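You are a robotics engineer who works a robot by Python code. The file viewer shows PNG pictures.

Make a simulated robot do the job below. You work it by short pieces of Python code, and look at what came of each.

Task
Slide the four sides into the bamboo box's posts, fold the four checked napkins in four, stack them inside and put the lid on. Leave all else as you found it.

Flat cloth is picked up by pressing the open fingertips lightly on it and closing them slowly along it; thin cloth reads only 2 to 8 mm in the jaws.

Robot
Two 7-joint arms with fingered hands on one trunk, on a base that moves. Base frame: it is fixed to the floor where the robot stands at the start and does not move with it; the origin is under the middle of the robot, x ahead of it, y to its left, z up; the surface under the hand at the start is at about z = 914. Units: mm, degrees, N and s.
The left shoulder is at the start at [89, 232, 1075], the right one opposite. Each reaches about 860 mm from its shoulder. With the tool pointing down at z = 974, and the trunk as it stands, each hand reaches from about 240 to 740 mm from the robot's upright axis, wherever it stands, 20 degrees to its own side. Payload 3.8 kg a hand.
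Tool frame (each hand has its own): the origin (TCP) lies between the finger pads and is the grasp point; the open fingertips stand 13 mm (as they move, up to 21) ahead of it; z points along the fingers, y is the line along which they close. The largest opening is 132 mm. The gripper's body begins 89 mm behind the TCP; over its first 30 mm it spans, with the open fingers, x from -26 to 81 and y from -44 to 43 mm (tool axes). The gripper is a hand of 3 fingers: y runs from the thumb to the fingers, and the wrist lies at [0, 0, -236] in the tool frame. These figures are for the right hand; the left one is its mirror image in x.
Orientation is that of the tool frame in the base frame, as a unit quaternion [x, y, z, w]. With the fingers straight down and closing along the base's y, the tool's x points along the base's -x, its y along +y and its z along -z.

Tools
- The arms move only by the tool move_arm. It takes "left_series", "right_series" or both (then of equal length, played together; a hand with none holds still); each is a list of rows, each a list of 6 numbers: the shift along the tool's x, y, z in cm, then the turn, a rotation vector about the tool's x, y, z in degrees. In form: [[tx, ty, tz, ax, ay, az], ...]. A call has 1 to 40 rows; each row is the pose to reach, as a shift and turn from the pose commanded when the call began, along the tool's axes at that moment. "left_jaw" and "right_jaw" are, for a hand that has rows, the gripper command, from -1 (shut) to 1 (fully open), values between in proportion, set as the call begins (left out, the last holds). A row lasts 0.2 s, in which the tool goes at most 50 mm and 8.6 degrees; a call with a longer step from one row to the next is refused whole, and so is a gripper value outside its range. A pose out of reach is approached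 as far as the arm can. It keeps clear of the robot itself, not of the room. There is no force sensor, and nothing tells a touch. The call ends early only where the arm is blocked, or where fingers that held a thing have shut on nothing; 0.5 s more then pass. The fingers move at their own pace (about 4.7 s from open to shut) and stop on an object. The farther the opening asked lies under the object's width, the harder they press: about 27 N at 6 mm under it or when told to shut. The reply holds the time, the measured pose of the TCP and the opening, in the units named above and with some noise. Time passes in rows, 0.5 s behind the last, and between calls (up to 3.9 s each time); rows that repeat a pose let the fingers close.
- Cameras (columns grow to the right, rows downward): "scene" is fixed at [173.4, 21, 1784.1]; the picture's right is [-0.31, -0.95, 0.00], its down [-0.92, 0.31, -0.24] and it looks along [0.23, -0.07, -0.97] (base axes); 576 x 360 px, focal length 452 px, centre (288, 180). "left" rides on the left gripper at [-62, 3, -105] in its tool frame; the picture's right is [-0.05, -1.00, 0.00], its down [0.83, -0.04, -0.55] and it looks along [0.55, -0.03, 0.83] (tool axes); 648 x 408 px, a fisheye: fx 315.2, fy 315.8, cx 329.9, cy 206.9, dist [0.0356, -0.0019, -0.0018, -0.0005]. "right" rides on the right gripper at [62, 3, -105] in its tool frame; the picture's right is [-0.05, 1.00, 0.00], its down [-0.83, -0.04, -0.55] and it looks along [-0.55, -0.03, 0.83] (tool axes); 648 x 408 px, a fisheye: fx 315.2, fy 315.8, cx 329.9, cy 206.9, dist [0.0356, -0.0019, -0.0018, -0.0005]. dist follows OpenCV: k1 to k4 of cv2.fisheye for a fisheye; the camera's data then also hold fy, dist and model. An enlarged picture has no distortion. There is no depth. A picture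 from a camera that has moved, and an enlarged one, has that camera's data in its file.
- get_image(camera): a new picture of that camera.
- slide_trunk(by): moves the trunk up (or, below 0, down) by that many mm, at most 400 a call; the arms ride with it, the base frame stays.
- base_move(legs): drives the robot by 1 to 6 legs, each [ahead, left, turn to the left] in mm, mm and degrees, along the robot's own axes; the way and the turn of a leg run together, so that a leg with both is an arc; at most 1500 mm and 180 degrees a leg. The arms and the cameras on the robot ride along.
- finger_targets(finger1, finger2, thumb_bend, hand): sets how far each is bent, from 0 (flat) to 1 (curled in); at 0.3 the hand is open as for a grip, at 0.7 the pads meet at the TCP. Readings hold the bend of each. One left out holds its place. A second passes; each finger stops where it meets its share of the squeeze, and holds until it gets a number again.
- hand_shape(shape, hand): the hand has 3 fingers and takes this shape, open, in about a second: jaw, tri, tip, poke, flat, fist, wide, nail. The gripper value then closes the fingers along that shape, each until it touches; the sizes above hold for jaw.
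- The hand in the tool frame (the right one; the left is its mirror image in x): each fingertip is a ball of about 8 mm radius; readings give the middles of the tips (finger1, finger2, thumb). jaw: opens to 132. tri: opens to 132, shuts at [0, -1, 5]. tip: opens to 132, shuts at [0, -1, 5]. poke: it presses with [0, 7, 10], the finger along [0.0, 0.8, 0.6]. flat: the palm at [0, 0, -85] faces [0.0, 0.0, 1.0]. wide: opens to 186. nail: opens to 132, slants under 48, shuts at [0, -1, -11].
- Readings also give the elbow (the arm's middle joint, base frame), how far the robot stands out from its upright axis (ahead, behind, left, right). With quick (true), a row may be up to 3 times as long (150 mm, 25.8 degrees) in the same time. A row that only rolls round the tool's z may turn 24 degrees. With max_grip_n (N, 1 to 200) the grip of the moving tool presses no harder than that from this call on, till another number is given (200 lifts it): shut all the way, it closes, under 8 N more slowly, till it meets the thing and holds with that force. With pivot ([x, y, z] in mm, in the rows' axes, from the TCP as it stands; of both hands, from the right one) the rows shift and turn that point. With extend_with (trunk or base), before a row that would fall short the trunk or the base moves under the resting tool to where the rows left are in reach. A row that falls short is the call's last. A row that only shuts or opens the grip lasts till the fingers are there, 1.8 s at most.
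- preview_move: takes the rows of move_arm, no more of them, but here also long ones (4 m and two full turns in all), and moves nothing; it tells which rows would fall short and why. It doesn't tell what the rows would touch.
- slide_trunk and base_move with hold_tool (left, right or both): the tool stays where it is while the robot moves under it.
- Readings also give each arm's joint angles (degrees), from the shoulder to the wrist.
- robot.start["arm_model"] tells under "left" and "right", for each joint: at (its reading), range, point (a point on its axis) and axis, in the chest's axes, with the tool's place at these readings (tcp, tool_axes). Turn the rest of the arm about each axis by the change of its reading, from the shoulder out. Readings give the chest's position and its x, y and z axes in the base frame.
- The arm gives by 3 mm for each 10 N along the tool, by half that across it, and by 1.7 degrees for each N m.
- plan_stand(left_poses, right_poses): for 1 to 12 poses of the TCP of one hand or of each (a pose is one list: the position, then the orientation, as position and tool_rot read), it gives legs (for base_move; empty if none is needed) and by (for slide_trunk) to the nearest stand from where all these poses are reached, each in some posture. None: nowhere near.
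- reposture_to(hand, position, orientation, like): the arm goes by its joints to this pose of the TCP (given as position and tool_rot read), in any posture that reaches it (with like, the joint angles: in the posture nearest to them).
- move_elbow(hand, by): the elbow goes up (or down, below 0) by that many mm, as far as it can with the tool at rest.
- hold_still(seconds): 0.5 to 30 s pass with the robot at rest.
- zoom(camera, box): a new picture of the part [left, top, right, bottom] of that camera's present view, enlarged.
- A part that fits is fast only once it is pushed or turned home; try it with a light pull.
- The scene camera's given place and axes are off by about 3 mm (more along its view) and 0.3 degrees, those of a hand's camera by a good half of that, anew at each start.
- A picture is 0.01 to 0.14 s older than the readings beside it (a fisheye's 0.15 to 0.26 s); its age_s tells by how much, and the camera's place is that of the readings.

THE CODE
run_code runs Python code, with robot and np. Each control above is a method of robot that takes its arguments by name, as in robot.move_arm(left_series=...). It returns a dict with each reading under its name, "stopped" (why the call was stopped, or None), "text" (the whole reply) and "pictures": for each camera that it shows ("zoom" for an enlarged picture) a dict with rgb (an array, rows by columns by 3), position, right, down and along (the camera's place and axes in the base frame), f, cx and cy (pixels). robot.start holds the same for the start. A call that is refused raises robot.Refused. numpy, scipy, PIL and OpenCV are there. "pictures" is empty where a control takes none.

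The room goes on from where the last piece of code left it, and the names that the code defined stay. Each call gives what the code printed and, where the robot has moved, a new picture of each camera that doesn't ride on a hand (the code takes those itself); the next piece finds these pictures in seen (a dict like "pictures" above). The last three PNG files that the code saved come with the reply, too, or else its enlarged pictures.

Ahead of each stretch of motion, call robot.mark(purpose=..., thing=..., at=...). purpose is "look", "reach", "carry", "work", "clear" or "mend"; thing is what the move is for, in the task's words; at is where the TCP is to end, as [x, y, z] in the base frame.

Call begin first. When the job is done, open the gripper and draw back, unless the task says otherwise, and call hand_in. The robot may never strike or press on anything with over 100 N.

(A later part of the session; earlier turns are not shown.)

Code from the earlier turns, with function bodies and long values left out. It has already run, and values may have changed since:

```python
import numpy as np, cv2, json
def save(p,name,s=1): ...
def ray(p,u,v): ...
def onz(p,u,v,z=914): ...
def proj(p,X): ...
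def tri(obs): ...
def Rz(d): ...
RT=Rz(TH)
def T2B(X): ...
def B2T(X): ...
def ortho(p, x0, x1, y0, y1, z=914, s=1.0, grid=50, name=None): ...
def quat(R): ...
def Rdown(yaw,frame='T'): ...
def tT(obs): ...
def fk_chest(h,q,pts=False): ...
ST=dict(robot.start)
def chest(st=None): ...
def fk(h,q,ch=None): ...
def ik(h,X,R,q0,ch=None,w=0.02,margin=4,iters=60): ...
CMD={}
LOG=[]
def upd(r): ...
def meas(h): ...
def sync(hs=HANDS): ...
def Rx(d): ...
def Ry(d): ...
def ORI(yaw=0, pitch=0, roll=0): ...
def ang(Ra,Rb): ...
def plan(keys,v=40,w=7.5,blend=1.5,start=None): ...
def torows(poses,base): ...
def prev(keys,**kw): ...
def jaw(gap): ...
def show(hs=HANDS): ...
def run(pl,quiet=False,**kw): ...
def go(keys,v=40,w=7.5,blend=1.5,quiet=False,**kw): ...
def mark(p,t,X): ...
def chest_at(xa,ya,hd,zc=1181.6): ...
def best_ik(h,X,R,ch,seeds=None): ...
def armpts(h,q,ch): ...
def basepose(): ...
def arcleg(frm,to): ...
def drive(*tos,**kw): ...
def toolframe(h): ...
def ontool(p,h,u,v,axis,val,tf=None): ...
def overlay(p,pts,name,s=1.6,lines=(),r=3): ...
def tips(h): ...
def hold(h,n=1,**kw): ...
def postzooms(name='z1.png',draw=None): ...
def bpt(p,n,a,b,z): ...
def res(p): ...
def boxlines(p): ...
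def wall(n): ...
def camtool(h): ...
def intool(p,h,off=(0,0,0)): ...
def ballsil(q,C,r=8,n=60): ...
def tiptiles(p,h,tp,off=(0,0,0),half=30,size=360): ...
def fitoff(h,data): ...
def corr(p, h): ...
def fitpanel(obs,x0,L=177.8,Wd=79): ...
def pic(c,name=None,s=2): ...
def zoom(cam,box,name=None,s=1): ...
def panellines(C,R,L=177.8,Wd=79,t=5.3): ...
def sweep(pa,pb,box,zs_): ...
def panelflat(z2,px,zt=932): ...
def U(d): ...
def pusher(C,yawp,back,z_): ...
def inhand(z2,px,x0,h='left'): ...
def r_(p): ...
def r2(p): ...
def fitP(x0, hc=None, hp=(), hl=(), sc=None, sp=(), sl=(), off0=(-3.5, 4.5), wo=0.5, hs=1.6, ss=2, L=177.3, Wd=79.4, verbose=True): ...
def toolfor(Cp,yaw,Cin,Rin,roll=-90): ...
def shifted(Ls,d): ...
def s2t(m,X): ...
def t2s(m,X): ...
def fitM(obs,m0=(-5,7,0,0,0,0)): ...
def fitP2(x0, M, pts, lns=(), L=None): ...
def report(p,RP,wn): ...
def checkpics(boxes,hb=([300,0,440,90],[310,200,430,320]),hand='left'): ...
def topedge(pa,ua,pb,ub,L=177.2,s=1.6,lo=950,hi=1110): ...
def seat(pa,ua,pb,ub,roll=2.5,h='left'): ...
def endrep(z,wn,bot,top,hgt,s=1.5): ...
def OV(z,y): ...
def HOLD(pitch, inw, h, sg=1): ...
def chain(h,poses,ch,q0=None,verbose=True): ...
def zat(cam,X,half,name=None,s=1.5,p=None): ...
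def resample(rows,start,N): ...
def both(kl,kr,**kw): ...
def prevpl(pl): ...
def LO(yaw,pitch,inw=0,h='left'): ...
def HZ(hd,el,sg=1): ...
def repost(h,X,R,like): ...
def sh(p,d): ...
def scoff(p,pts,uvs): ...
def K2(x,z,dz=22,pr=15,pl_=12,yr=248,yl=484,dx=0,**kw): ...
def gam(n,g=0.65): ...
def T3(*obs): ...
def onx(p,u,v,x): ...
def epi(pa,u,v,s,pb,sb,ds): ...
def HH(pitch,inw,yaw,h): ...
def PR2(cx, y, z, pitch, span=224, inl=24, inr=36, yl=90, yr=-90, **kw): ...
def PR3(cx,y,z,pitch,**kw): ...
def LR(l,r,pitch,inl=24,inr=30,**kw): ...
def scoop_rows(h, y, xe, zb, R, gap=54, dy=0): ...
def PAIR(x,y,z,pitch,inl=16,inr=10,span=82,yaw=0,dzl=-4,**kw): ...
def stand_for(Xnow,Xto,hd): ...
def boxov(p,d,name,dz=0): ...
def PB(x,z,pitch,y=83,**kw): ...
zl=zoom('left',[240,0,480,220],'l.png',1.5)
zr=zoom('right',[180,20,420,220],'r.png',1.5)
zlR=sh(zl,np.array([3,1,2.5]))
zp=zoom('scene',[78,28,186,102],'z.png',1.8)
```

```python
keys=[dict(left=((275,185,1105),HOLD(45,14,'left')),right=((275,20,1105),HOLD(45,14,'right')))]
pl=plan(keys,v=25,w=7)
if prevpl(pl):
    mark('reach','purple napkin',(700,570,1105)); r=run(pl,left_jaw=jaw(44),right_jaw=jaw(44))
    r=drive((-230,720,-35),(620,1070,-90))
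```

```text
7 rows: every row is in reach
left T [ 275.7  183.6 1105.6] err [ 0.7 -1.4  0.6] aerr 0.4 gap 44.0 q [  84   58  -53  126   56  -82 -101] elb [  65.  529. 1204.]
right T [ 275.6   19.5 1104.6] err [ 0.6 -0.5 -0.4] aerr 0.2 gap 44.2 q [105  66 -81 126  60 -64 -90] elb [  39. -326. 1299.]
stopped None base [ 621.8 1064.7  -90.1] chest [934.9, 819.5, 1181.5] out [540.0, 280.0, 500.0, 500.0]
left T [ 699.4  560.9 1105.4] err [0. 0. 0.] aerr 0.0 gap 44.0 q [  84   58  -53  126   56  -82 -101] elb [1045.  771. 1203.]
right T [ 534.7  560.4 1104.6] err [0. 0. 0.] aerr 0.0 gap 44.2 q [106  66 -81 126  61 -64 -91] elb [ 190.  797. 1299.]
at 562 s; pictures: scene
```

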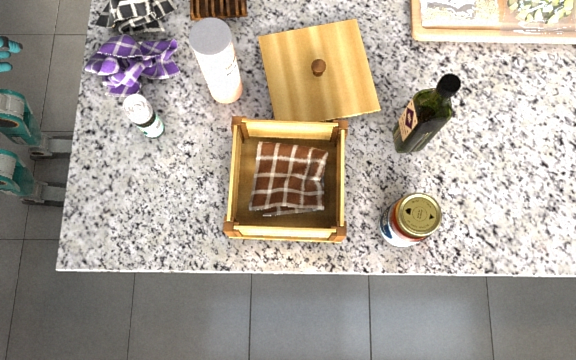

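```python
def FA(pitch,inw,h,roll=0):  # facing -y, thumb up/far, camera outward
    return Rz(-90)@HH(pitch,inw,90+roll,h)
keys=[dict(left=((672,565,1005),FA(58,14,'left')),right=((572,565,985),FA(62,14,'right')))]
pl=plan(keys,v=25,w=7)
if prevpl(pl):
    mark('reach','purple napkin',(672,565,1005)); r=run(pl)
```

```text
7 rows: every row is in reach
left T [ 671.6  565.2 1004.8] err [-0.4  0.2 -0.2] aerr 0.3 gap 44.0 q [ 71  50 -67 131  19 -81 -91] elb [1027.  769. 1118.]
right T [572.2 565.3 984.9] err [ 0.2  0.3 -0.1] aerr 0.2 gap 44.2 q [ 86  51 -91 130  10 -77 -71] elb [ 230.  750. 1184.]
at 564 s; pictures: scene
```

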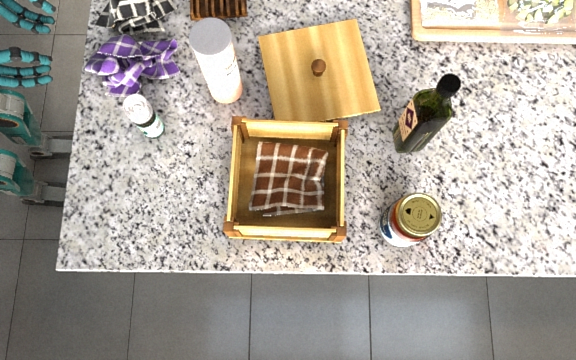

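```python
pL=pic('left'); pr=pic('right')
zl=zat('left',(620,460,930),105,'l.png',1.5,p=pL); gam('l.png',0.75)
zr=zat('right',(610,460,930),105,'r.png',1.5,p=pr); gam('r.png',0.75)
zs=zoom('scene',[20,10,180,110]); overlay(zs,tips('left')+tips('right'),'z.png',1.8); gam('z.png',0.8)
print(B2T(zl['position']),B2T(zr['position']))
```

```text
[ 759.8  644.2 1048.7] [ 490.1  642.9 1023.3]
at 564 s; pictures: l.png, r.png, z.png
```

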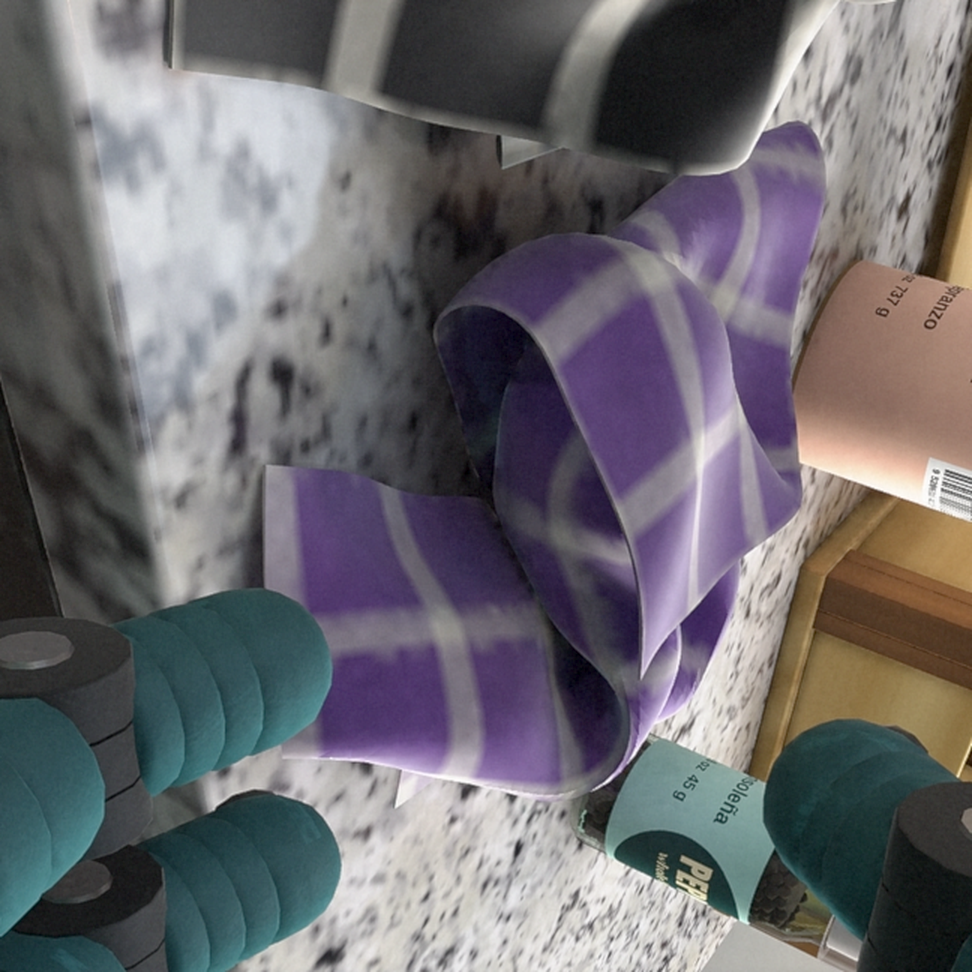

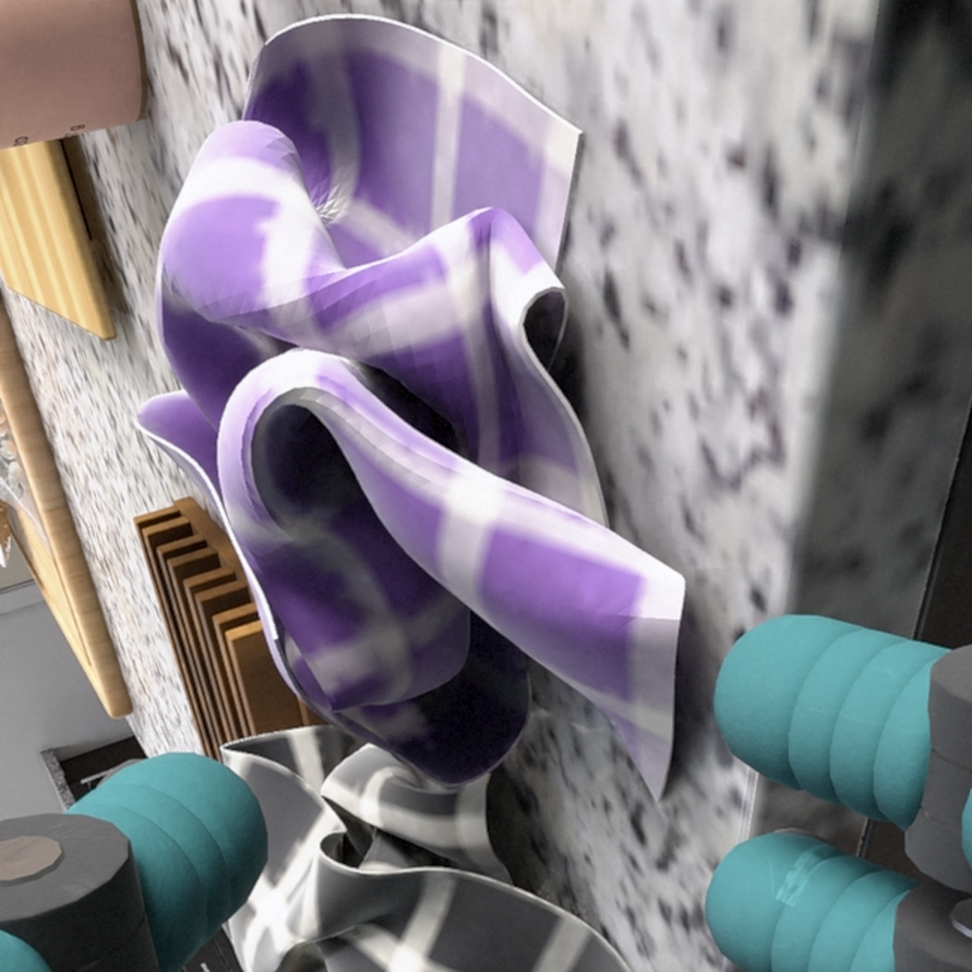

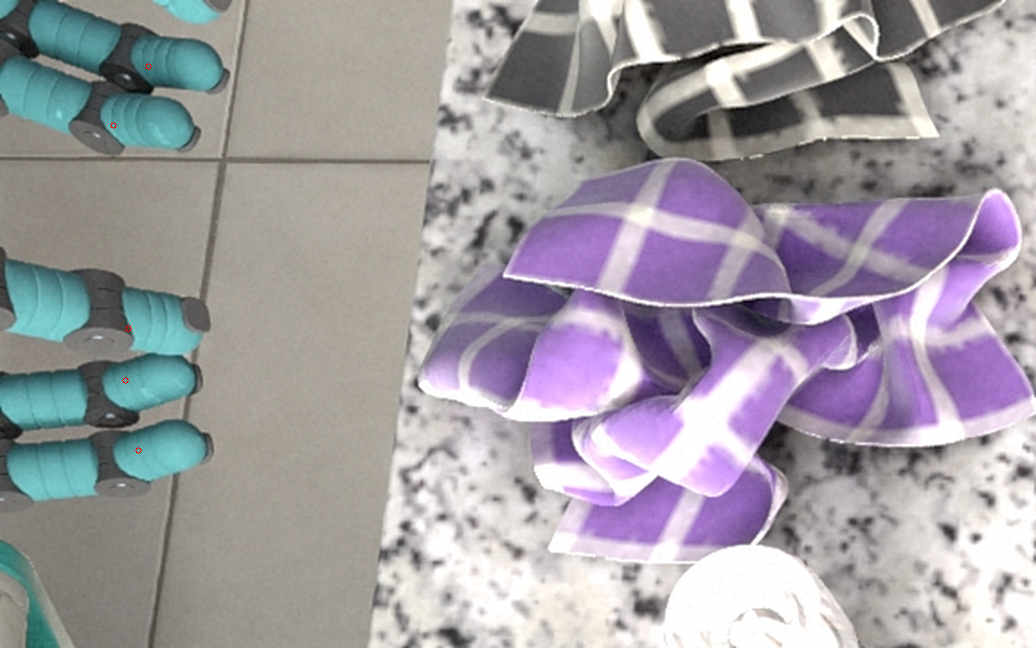

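```python
def scal(zs,h,picks,s):
    # told minus true from tip middles picked in a scene zoom
    out=[]
    for t,pk in zip(tips(h),picks):
        if pk is None: continue
        X=B2T(onz(zs,pk[0]/s,pk[1]/s,t[2])); out.append(t-X)
    return np.mean(out,0)
dL=scal(zs,'left',[(198,68),(167,124),None],1.8); dR=scal(zs,'right',[(183,447),(172,380),(183,325)],1.8)
print(dL,dR)
dRL=dR-dL+np.array([0,0,2.5]); zrL=sh(zr,-dRL); zsL=sh(zs,dL)
print('CC',T3((zl,640,680,1.5),(zsL,505,275,1.8)),T3((zl,640,680,1.5),(zrL,277,640,1.5)))
print('WC2',T3((zl,267,466,1.5),(zrL,662,798,1.5)))
print('fold pt',T3((zl,281,758,1.5),(zrL,683,580,1.5)),T3((zl,281,758,1.5),(zsL,420,385,1.8)))
print('WW',T3((zl,397,806,1.5),(zrL,582,132,1.5)),T3((zsL,550,551,1.8),(zrL,582,132,1.5)))
print('CC edge1 s1',T3((zl,620,520,1.5),(zsL,545,212,1.8)))
print('CC edge2 s1',T3((zl,695,610,1.5),(zsL,610,293,1.8)))
print('CC cross',T3((zl,700,460,1.5),(zsL,640,215,1.8)))
print('WC2 edge s1',T3((zl,385,485,1.5),(zrL,560,670,1.5)), B2T(onz(zl,385/1.5,485/1.5,922)).round())
print('table edge',[B2T(onz(zl,u/1.5,v/1.5,915)).round(1) for u,v in [(85,100),(160,500)]],[B2T(onz(zr,u/1.5,v/1.5,917.5)).round(1) for u,v in [(870,50),(795,590)]])
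```

```text
[-0.1 16.1  0. ] [-0.8 14.6  0. ]
CC (array([613.4, 473.5, 972.1]), array([0.2, 0.2])) (array([610. , 469. , 971.2]), array([0.9, 0.9]))
WC2 (array([648.9, 501.9, 912.2]), array([1., 1.]))
fold pt (array([594.1, 512.7, 918.6]), array([1.7, 1.7])) (array([601.5, 519.6, 923.2]), array([0.1, 0.1]))
WW (array([544.7, 471.2, 912.6]), array([0.7, 0.7])) (array([545.3, 474.5, 916.2]), array([1.9, 1.9]))
CC edge1 s1 (array([641. , 468.5, 961.6]), array([0., 0.]))
CC edge2 s1 (array([609.8, 442.5, 968.2]), array([0.1, 0.1]))
CC cross (array([639.7, 438.5, 962.3]), array([0.2, 0.2]))
WC2 edge s1 (array([634.2, 474.4, 917. ]), array([2.2, 2.2])) [641. 484. 922.]
table edge [array([709.9, 529.9, 915. ]), array([656.7, 529.7, 915. ])] [array([524.3, 528. , 917.5]), array([586.5, 529.4, 917.5])]
at 564 s; pictures: none, as the robot has not moved
```

```python
def tcp_for_thumb(P,R,gap): return np.array(P,float)-R@np.array([0,-(gap/2+8.8),4.0])
RL=FA(65,10,'left'); RR=FA(65,8,'right'); g=72
TL=np.array([627,478,921.0]); TR=np.array([556,444,923.5])
def TH2(pl_,pr_,**kw): return dict(left=(tcp_for_thumb(pl_,RL,g),RL),right=(tcp_for_thumb(pr_,RR,g),RR),**kw)
keys=[TH2((635,545,948),(552,540,946)),TH2(TL+[0,4,20],TR+[0,4,17],v=20),TH2(TL+[0,0,6],TR+[0,0,6],v=10),TH2(TL,TR,v=5)]
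pl=plan(keys,v=24,blend=1)
if prevpl(pl):
    mark('reach','purple napkin',pl['right'][-1][0]); r=run(pl,left_jaw=jaw(g),right_jaw=jaw(g)); print(tips('left'),tips('right'))
```

```text
13 rows: every row is in reach
STOPPED stopped in row 12 (right hand): the arm was blocked; the commanded pose is now the measured one
left T [624.4 519.  893.8] err [0. 0. 0.] aerr 0.0 gap 76.0 q [ 65  34 -77 108   0 -75 -86] elb [ 958.  762. 1047.]
right T [562.9 506.7 889. ] err [0. 0. 0.] aerr 0.0 gap 91.0 q [ 82  44 -95 110  14 -66 -72] elb [ 258.  740. 1146.]
[array([635.5, 536.8, 845.9]), array([611.9, 538.6, 853.2]), array([623.1, 494.7, 931.6])] [array([551.5, 531.3, 840. ]), array([575.2, 530.5, 846.6]), array([564.5, 473.1, 929.9])]
at 567 s; pictures: scene
```

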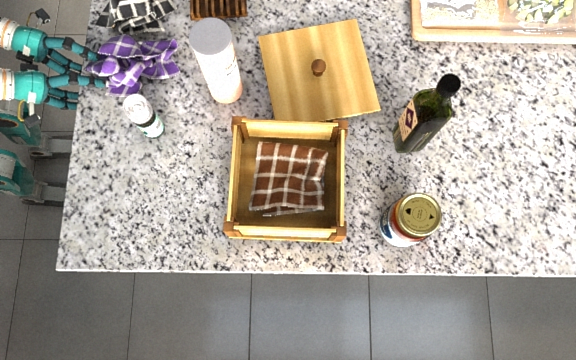

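```python
print(LOG[-1])
pL=pic('left','l.png',1.5); gam('l.png',0.7); pr=pic('right','r.png',1.5); gam('r.png',0.7)
zs=zoom('scene',[0,10,180,130],'z.png',1.8)
```

```text
t: 566.8
left_position: [758.6, 289.4, 893.8]
left_tool_rot: [0.186, 0.836, -0.491, -0.156]
left_finger_gap: 76.0
left_shape: jaw
left_bend: [0.44, 0.47, 0.48]
left_fingertips: [[-11.9, 50.7, 5.1], [12.2, 45.0, 4.2], [0.5, -44.8, 3.6]]
left_joint angles: [65.4, 33.9, -77.0, 107.8, -0.4, -74.9, -86.4]
left_elbow: [1152.9, 411.1, 1047.2]
right_position: [696.4, 297.7, 889.0]
right_tool_rot: [0.103, 0.879, -0.465, -0.011]
right_finger_gap: 91.0
right_shape: jaw
right_bend: [0.42, 0.45, 0.43]
right_fingertips: [[11.7, 54.4, 6.2], [-12.2, 48.2, 6.7], [-0.2, -52.8, 4.3]]
right_joint angles: [82.5, 43.6, -94.7, 109.5, 13.5, -65.7, -72.4]
right_elbow: [483.0, 617.2, 1146.0]
left joints allow a turn about the tool's z of: [160.0, -180.0]
right joints allow a turn about the tool's z of: [250.0, -160.0]
trunk travel left (down, up): [-479.0, 3.0]
robot x, y, heading: [932.5, 806.7, -108.9]
stands out: [600.0, 280.0, 400.0, 430.0]
chest position: [935.9, 821.7, 1180.9]
chest axes: [[-0.3226, -0.9368, -0.1352], [0.9455, -0.3256, 0.0002], [-0.0442, -0.1278, 0.9908]]
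stopped in row 12 (right hand): the arm was blocked; the commanded pose is now the measured one
at 567 s; pictures: l.png, r.png, z.png
```

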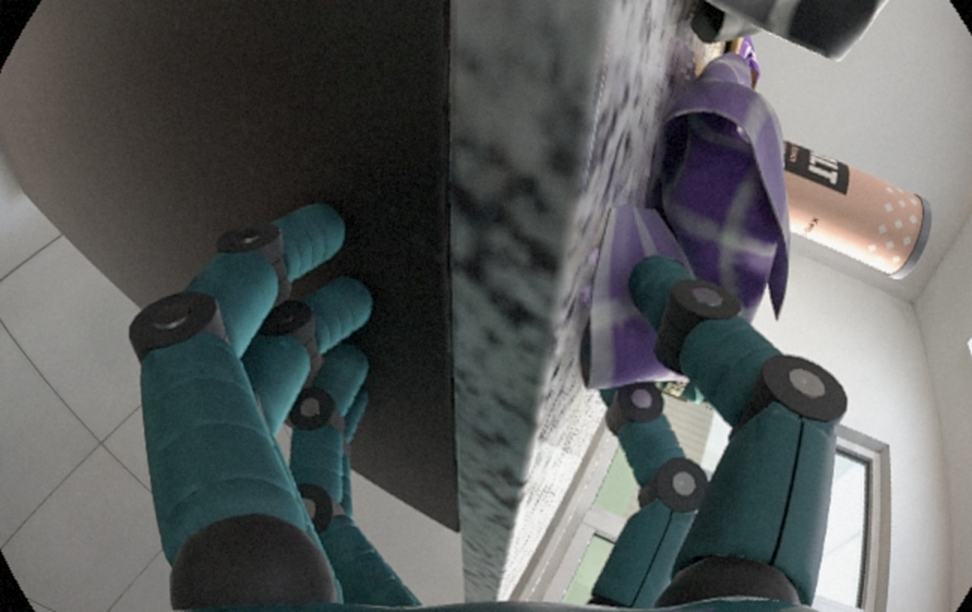

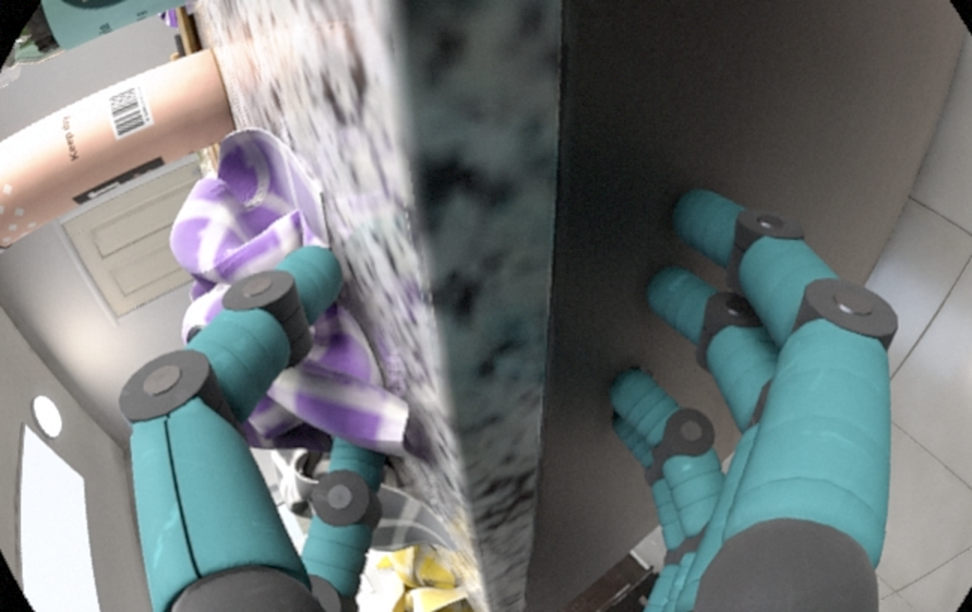

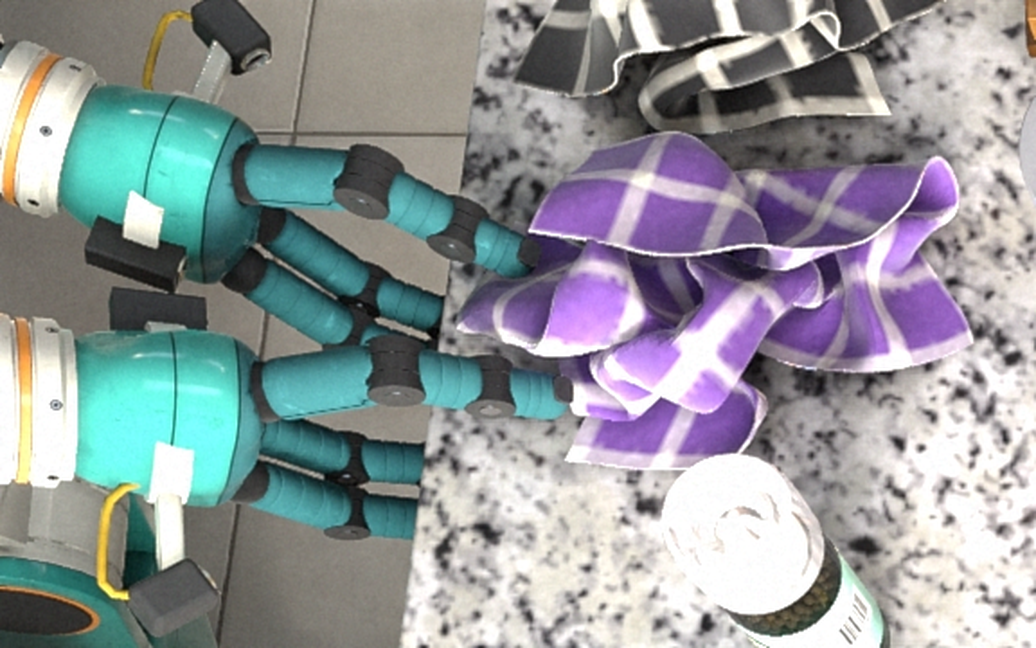

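```python
for u,v in [(60,245),(135,303),(340,452),(455,527)]: print('floor line',B2T(onz(pL,u/1.5,v/1.5,0)).round())
def ony(p,u,v,y):
    d=RT.T@ray(p,u,v); c=B2T(p['position']); return c+d*(y-c[1])/d[1]
zl=zoom('left',[200,100,400,380],'l.png',1.4); gam('l.png',0.45)
zr=zoom('right',[290,80,520,400],'r.png',1.4); gam('r.png',0.45)
print(B2T(pL['position']),B2T(pr['position']))
for u,v in [(452,50),(455,300),(459,525)]: print('left cam, slab lower edge',ony(pL,u/1.5,v/1.5,529.5).round(1))
```

```text
floor line [324. 505.   0.]
floor line [116. 424.   0.]
floor line [-1012.    60.     0.]
floor line [-3725.  -744.     0.]
[706.2 606.3 934.9] [488.7 585.8 940.8]
left cam, slab lower edge [685.8 529.5 885.2]
left cam, slab lower edge [622.8 529.5 885.7]
left cam, slab lower edge [461.  529.5 884.4]
at 567 s; pictures: l.png, r.png
```

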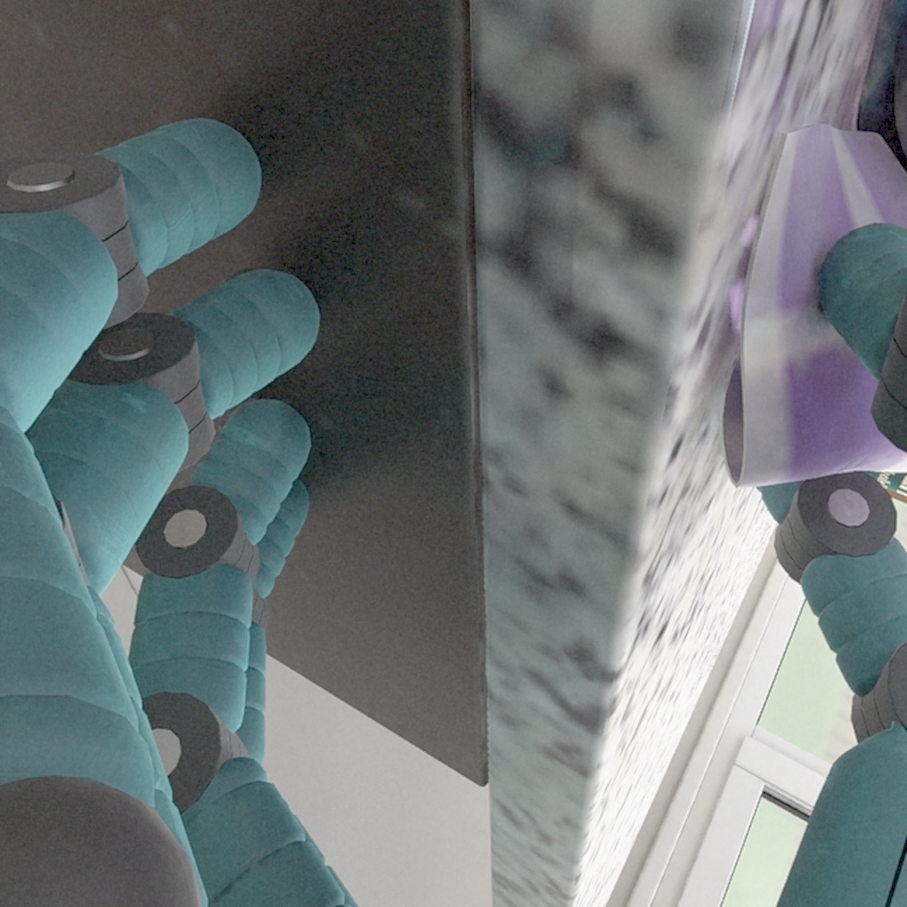

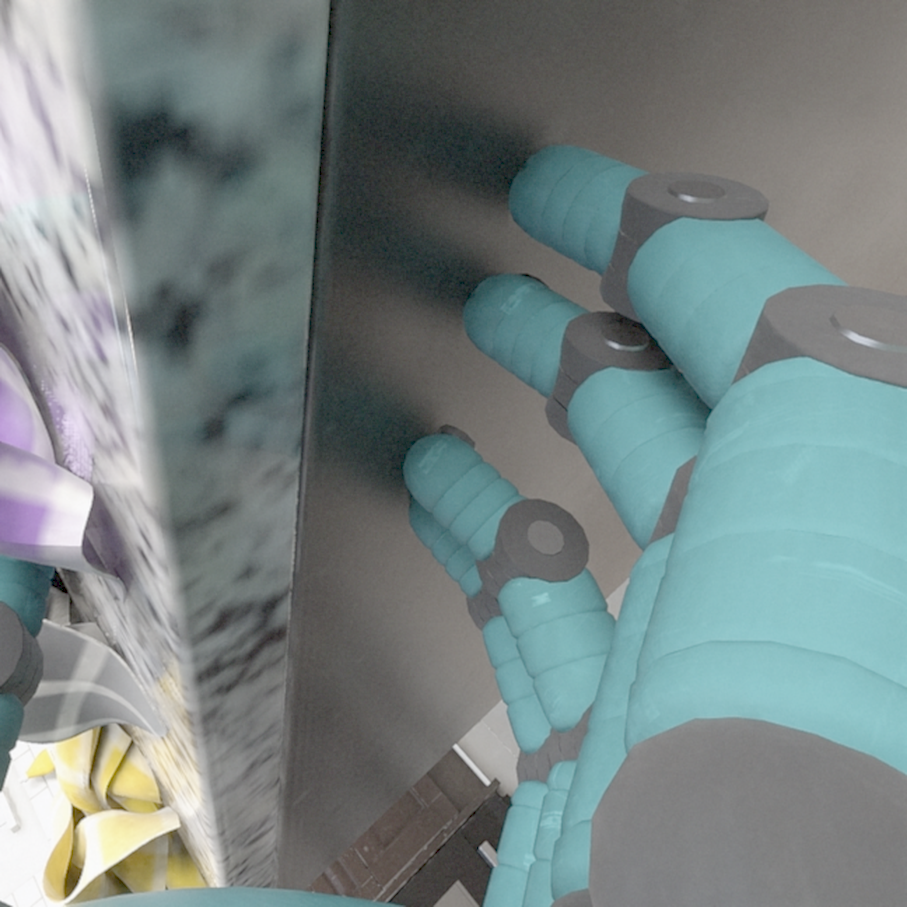

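```python
RL=FA(42,14,'left'); RR=FA(27,14,'right'); gl,gr=80,104
def TH3(pl_,pr_,RL_=None,RR_=None,gl_=None,gr_=None,**kw):
    a=RL if RL_ is None else RL_; b=RR if RR_ is None else RR_
    return dict(left=(tcp_for_thumb(pl_,a,gl_ or gl),a),right=(tcp_for_thumb(pr_,b,gr_ or gr),b),**kw)
keys=[TH3((627,505,942),(556,488,944),FA(55,13,'left'),FA(50,13,'right'),80,95),TH3((627,490,942),(553,470,944)),TH3(TL+[0,2,14],TR+[-1,2,14],v=14),TH3(TL+[0,0,5],TR+[0,0,5],v=8),TH3(TL,TR,v=4)]
pl=plan(keys,v=20,w=6,blend=1)
for h,gg in (('left',gl),('right',gr)):
    print(h,min((X+R@np.array([s*12,gg/2+8,5]))[1] for X,R in pl[h][2:] for s in (1,-1)))
if prevpl(pl):
    mark('mend','purple napkin',pl['right'][-1][0]); r=run(pl,left_jaw=jaw(gl),right_jaw=jaw(gr)); print(tips('left'),tips('right'))
```

```text
left 547.3446364022122
right 549.8751201729128
11 rows: every row is in reach
left T [628.1 510.9 892.4] err [ 0.1 -5.9  1.2] aerr 1.6 gap 79.0 q [ 71  38 -71 104  29 -66 -96] elb [ 972.  751. 1086.]
right T [554.2 489.5 902. ] err [ -0.9 -10.4   2.6] aerr 3.4 gap 103.6 q [ 94  48 -95  97  62 -45 -99] elb [ 255.  740. 1213.]
[array([639. , 540.9, 853.8]), array([614.7, 541.8, 858. ]), array([626.9, 472.5, 923. ])] [array([544.5, 537.1, 865.2]), array([567.7, 540.3, 870.1]), array([555.2, 435. , 929.9])]
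at 570 s; pictures: scene
```

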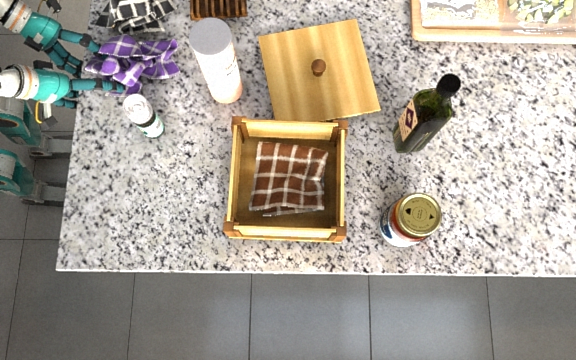

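```python
pL=pic('left','l.png',1.5); gam('l.png',0.7); pr=pic('right','r.png',1.5); gam('r.png',0.7)
zs=zoom('scene',[20,20,180,120],'z.png',1.8); print(ST['right_fingertips'])
```

```text
[[11.4, 59.7, 5.1], [-12.5, 60.0, 5.0], [-0.4, -61.1, 3.7]]
at 570 s; pictures: l.png, r.png, z.png
```

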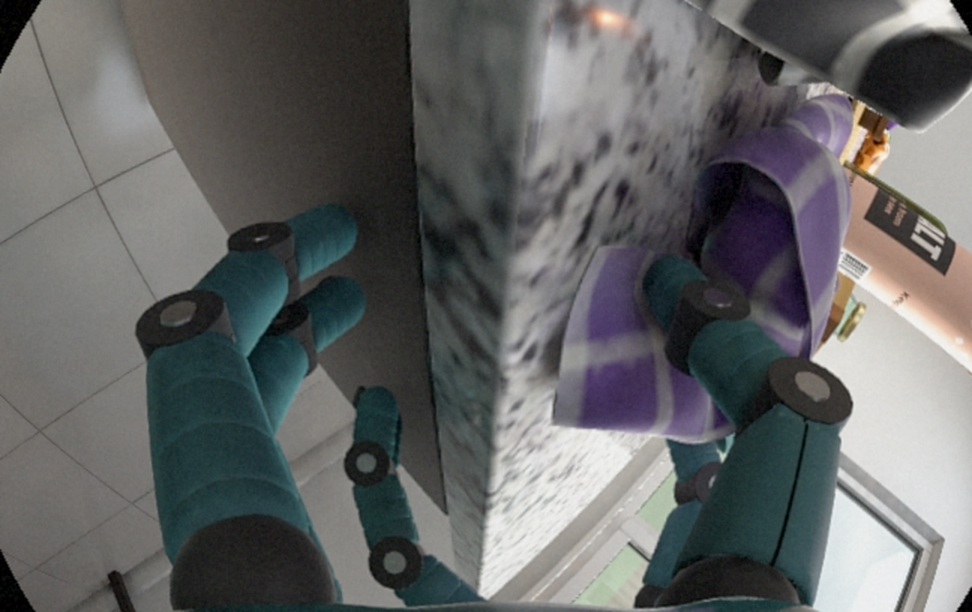

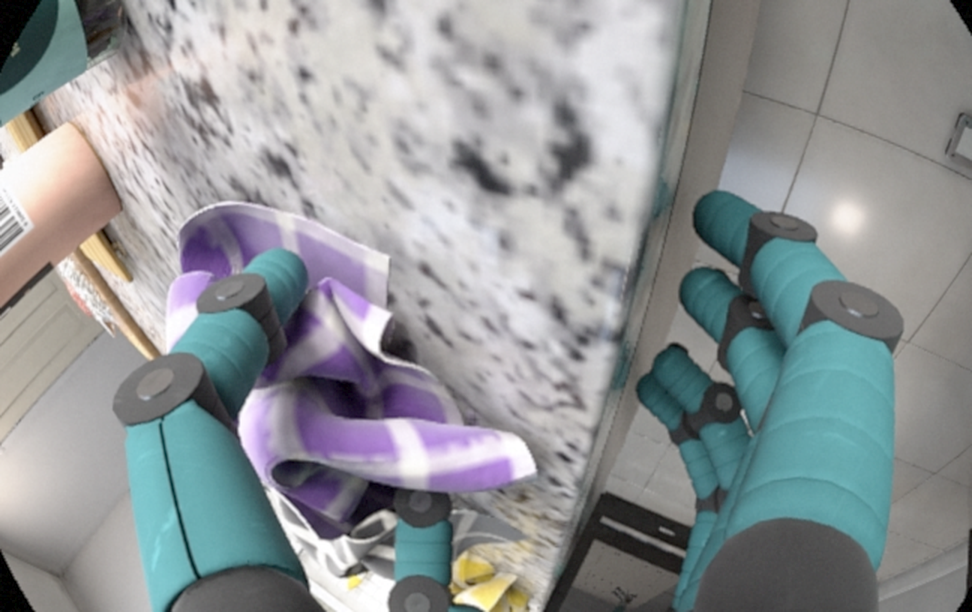

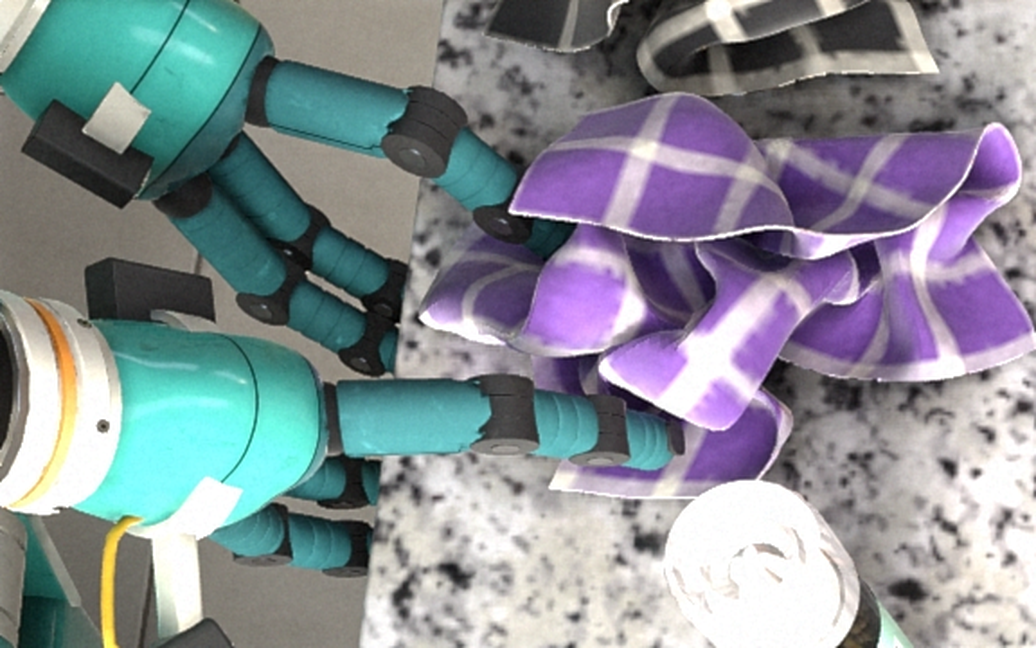

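```python
keys=[TH3((627,478,921.3),(556,444,927.6),n=1.5),TH3((627,478,921.3),(556,475,927.6),v=10),TH3((628,527,921.3),(556,526,927.6),v=10)]
pl=plan(keys,blend=1)
if prevpl(pl):
    mark('work','purple napkin',pl['right'][-1][0]); r=run(pl); print(tips('left'),tips('right'))
```

```text
11 rows: every row is in reach
left T [629.4 560.1 891.1] err [ 0.4 -5.8 -0.4] aerr 1.6 gap 79.2 q [ 68  40 -72 114  25 -73 -91] elb [ 982.  760. 1077.]
right T [554.3 571.1 901.7] err [ -0.7 -10.8  -1.8] aerr 3.4 gap 103.6 q [ 92  53 -95 116  50 -53 -83] elb [ 229.  752. 1216.]
[array([640.3, 590. , 852.5]), array([616. , 591. , 856.7]), array([628. , 521.6, 922.2])] [array([544.7, 618.8, 864.9]), array([567.9, 621.9, 869.8]), array([555.4, 516.6, 929.6])]
at 572 s; pictures: scene
```

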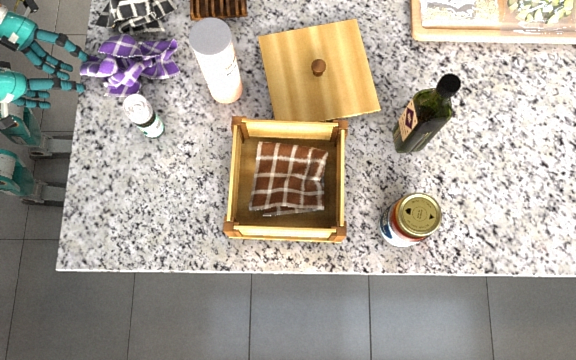

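```python
sync()
pL=pic('left','l.png',1.5); gam('l.png',0.7); pr=pic('right','r.png',1.5); gam('r.png',0.7)
zs=zoom('scene',[40,20,190,114],'z.png',1.8)
```

```text
at 572 s; pictures: l.png, r.png, z.png
```

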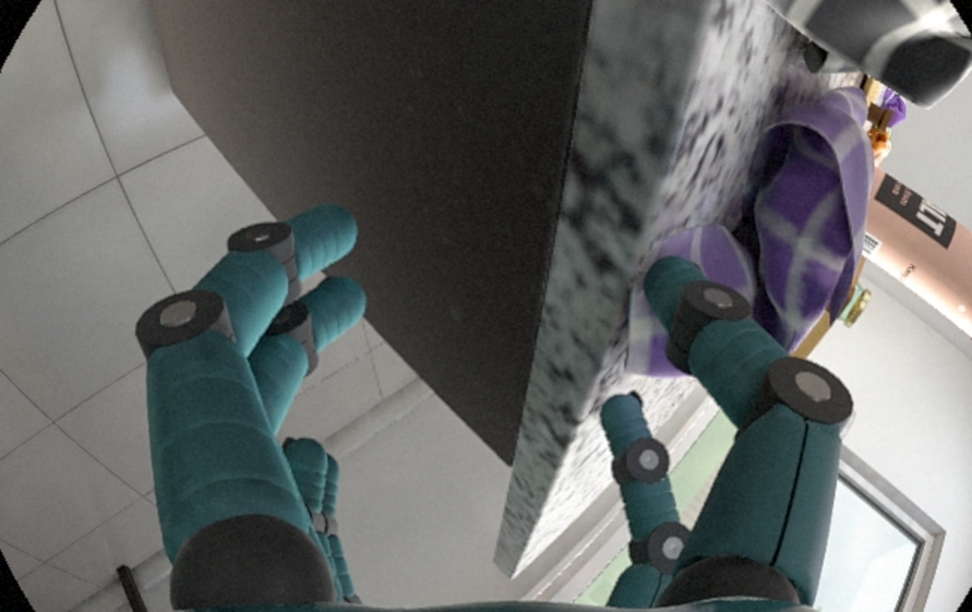

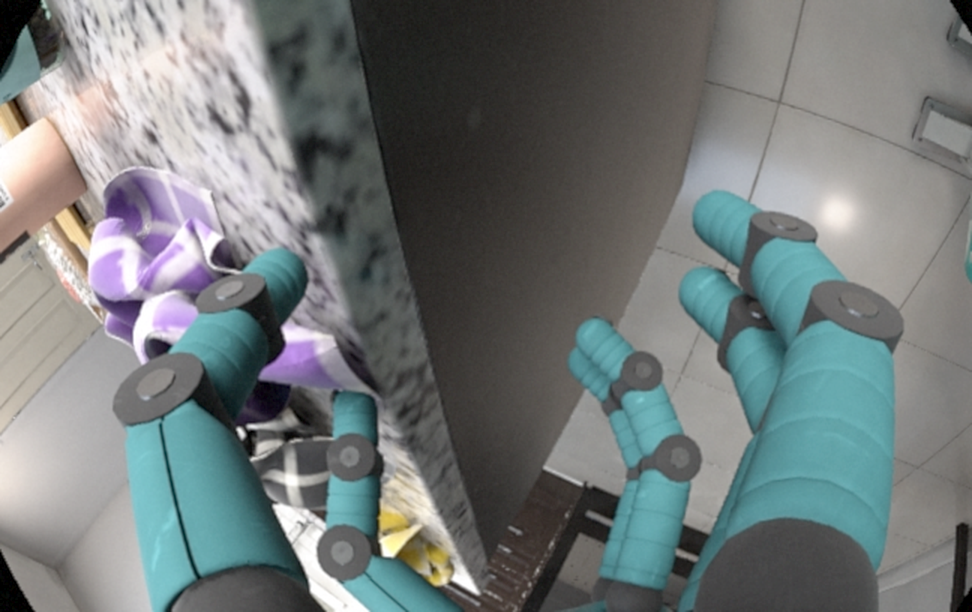

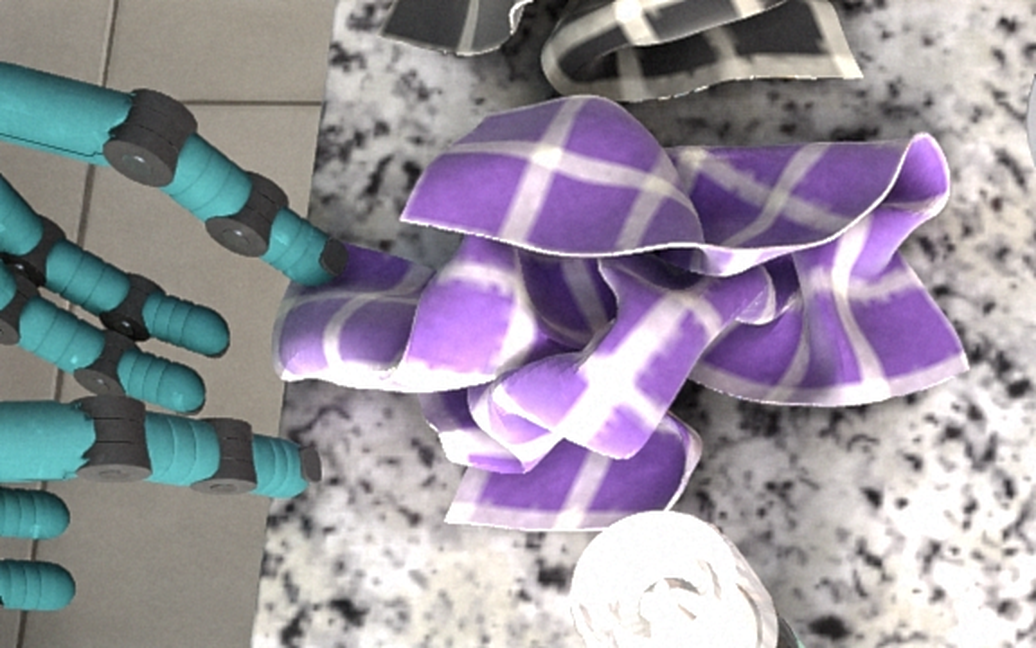

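```python
RL=CMD['left'][1]; RR=CMD['right'][1]
keys=[TH3((627,518,940),(554,505,943),v=14),TH3((624,494,938),(554,446,940),v=20),TH3((624,492,926),(555,443,930),v=8),TH3((624,492,919),(555,443,922.5),v=4)]
pl=plan(keys,blend=1)
if prevpl(pl):
    mark('mend','purple napkin',pl['right'][-1][0]); r=run(pl); print(tips('left'),tips('right'))
```

```text
9 rows: every row is in reach
left T [624.4 530.1 889.8] err [-0.6  0.1  1.7] aerr 0.2 gap 80.4 q [ 70  38 -72 108  26 -69 -94] elb [ 972.  755. 1081.]
right T [555.1 497.3 896.8] err [ 0.8 -0.1  1.7] aerr 0.5 gap 104.0 q [ 93  48 -96  99  59 -45 -96] elb [ 252.  741. 1210.]
[array([635.3, 559.8, 851. ]), array([610.9, 560.8, 855.3]), array([623.1, 491.2, 921.9])] [array([545.5, 544.6, 859.5]), array([568.6, 547.9, 864.5]), array([556.1, 441.5, 925.9])]
at 574 s; pictures: scene
```

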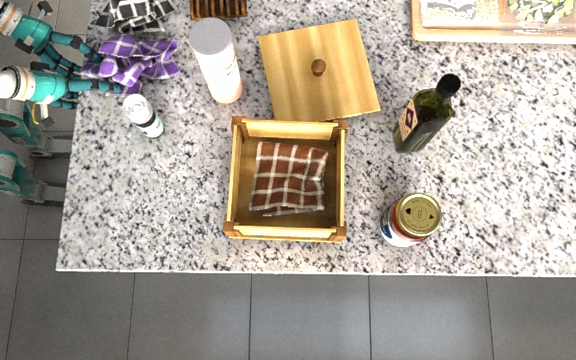

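```python
keys=[TH3((624,492,919.3),(555,492,923),v=10),TH3((625,523,919.3),(555,523,923),v=9)]
pl=plan(keys,blend=1)
if prevpl(pl):
    mark('work','purple napkin',pl['right'][-1][0]); r=run(pl); print(tips('left'),tips('right'))
```

```text
10 rows: every row is in reach
left T [625.6 560.3 890.6] err [-0.4 -0.7  2.2] aerr 0.4 gap 80.0 q [ 68  39 -73 114  24 -73 -91] elb [ 979.  759. 1075.]
right T [554.7 576.  897.8] err [ 0.5 -1.4  2.2] aerr 1.0 gap 104.0 q [ 91  53 -96 117  47 -54 -82] elb [ 228.  753. 1211.]
[array([636.6, 589.9, 851.8]), array([612.2, 591. , 856. ]), array([624.1, 522. , 922.4])] [array([545.2, 623.1, 860.2]), array([568.4, 626.3, 865.1]), array([555.3, 522.3, 926.4])]
at 577 s; pictures: scene
```

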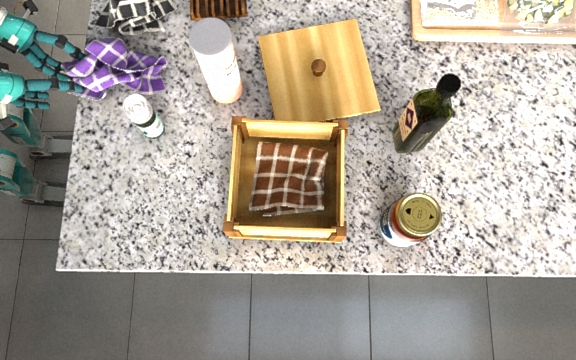

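```python
zl=zoom('left',[300,40,560,330],'l.png',1.5); gam('l.png',0.7); zr=zoom('right',[60,40,320,330],'r.png',1.5); gam('r.png',0.7)
zs=zoom('scene',[40,20,190,114],'z.png',1.8)
```

```text
at 577 s; pictures: l.png, r.png, z.png
```

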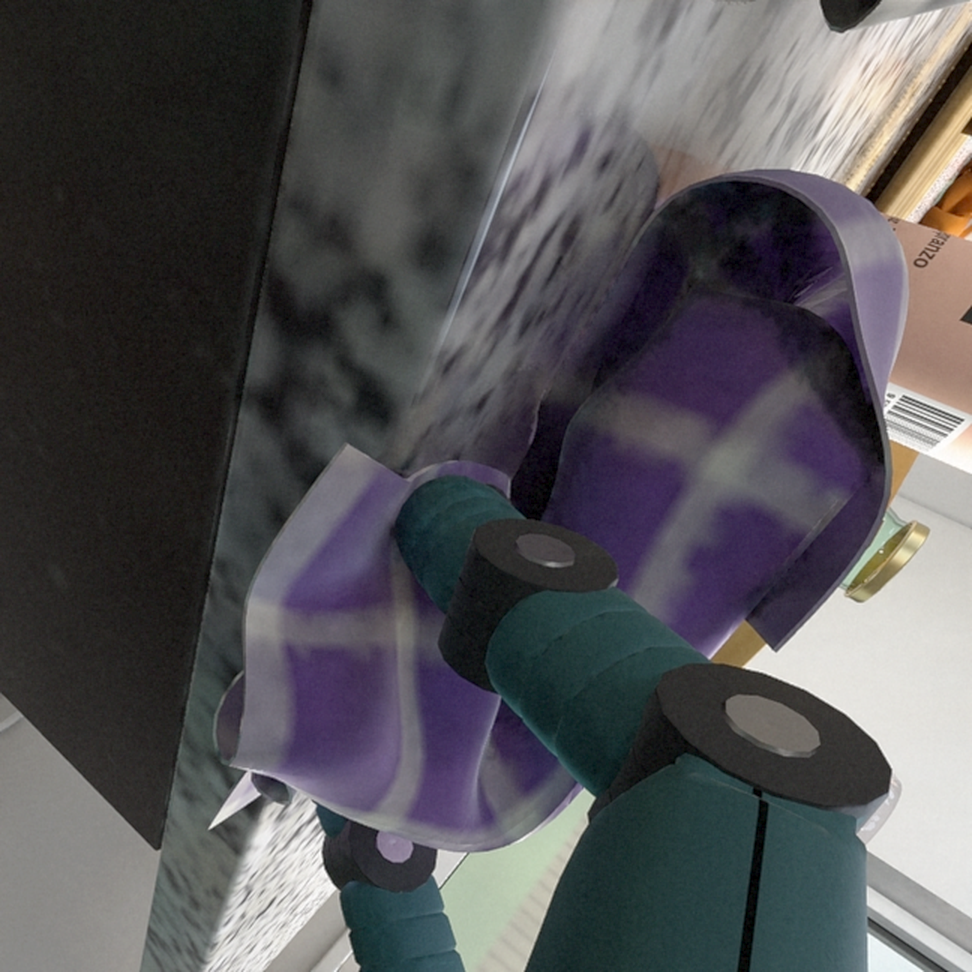

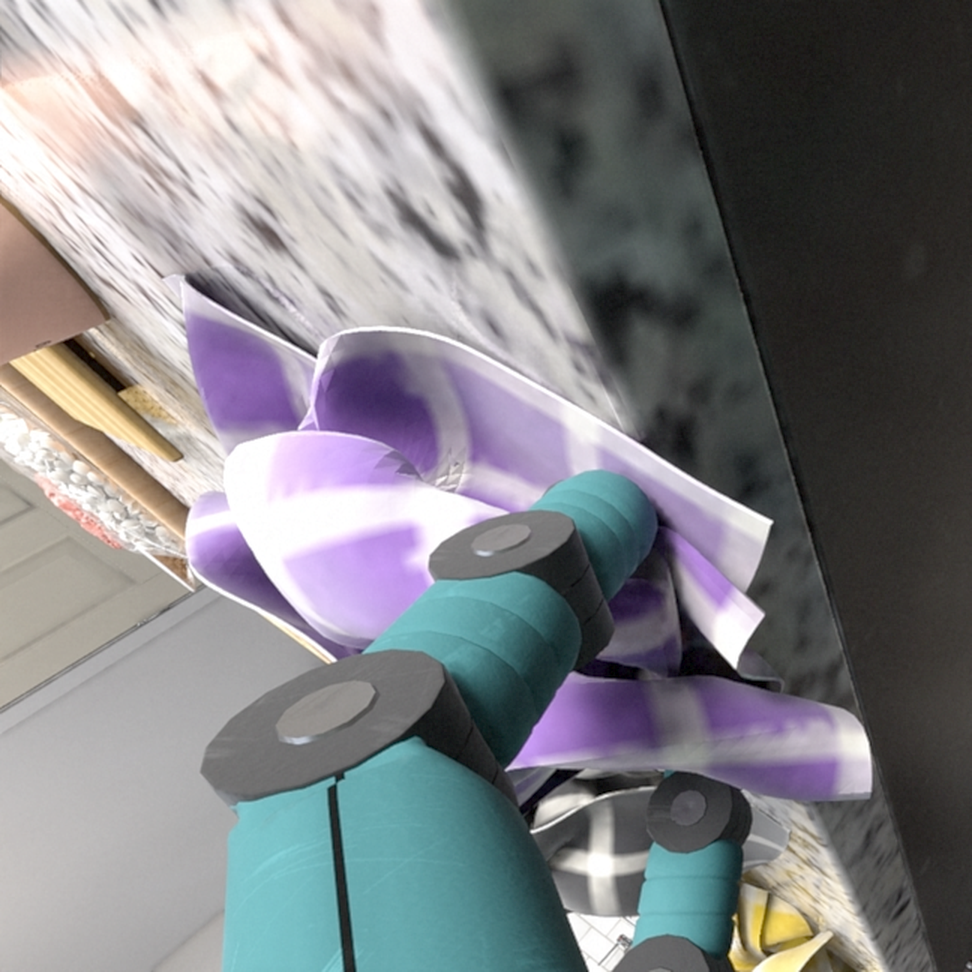

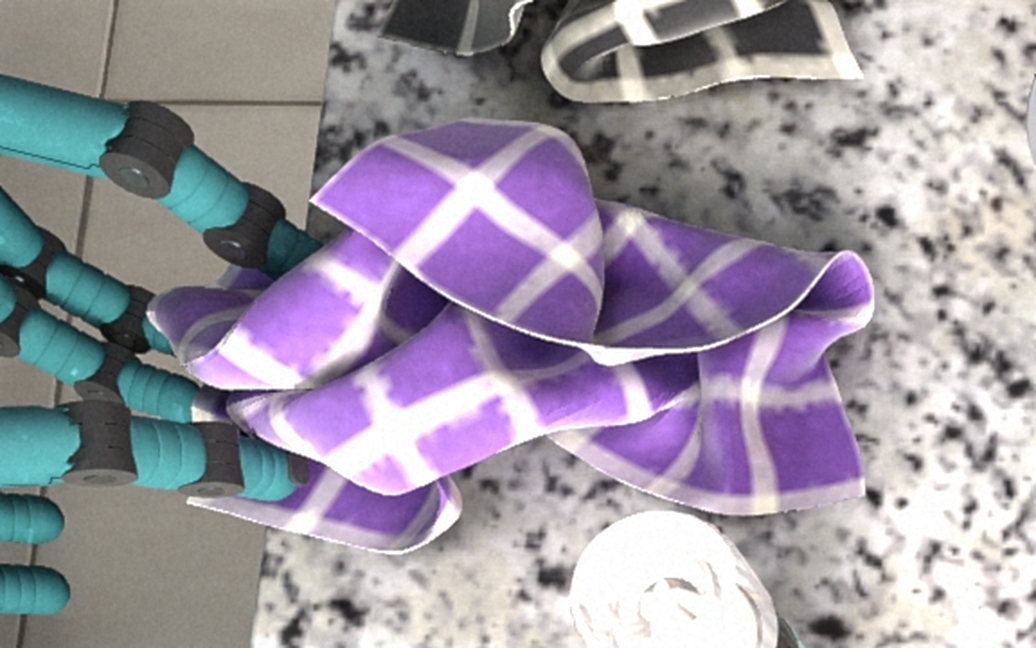

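```python
dRL=np.array([-0.7,-1.5,4.0]); zrL=sh(zr,-dRL); zsL=sh(zs,dL)
print('WW',T3((zl,208,828,1.5),(zrL,773,520,1.5)),T3((zsL,188,500,1.8),(zrL,773,520,1.5)))
print('WW edgeB',T3((zl,248,775,1.5),(zrL,745,592,1.5)))
print('loop',T3((zsL,195,405,1.8),(zrL,740,665,1.5)),T3((zl,285,800,1.5),(zrL,750,640,1.5)))
print('WC2'); epi(zl,346,444,1.5,zsL,1.8,range(100,135,5))
print('flap s33 at edge'); epi(zl,246,620,1.5,zsL,1.8,range(105,140,5))
print('fold',T3((zl,230,765,1.5),(zrL,862,720,1.5)))
```

```text
WW (array([549.3, 556. , 913.1]), array([0.3, 0.3])) (array([552.3, 554.7, 912.8]), array([1.5, 1.5]))
WW edgeB (array([566.4, 548.3, 916. ]), array([1.6, 1.6]))
loop (array([577.8, 549.8, 925.6]), array([1., 1.])) (array([571.6, 550.9, 923.3]), array([1., 1.]))
WC2
    [655. 554. 916.] [230. 192.]
    [652. 550. 914.] [243. 204.]
    [649. 547. 912.] [256. 216.]
    [646. 543. 911.] [269. 227.]
    [643. 539. 909.] [283. 239.]
    [640. 536. 907.] [296. 251.]
    [637. 532. 905.] [309. 262.]
flap s33 at edge
    [634. 568. 917.] [175. 252.]
    [630. 565. 915.] [185. 266.]
    [626. 562. 914.] [195. 280.]
    [623. 560. 912.] [205. 294.]
    [619. 557. 910.] [215. 308.]
    [615. 554. 909.] [225. 322.]
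    [611. 551. 907.] [235. 336.]
fold (array([594.6, 565.4, 917.5]), array([1.2, 1.2]))
at 577 s; pictures: none, as the robot has not moved
```

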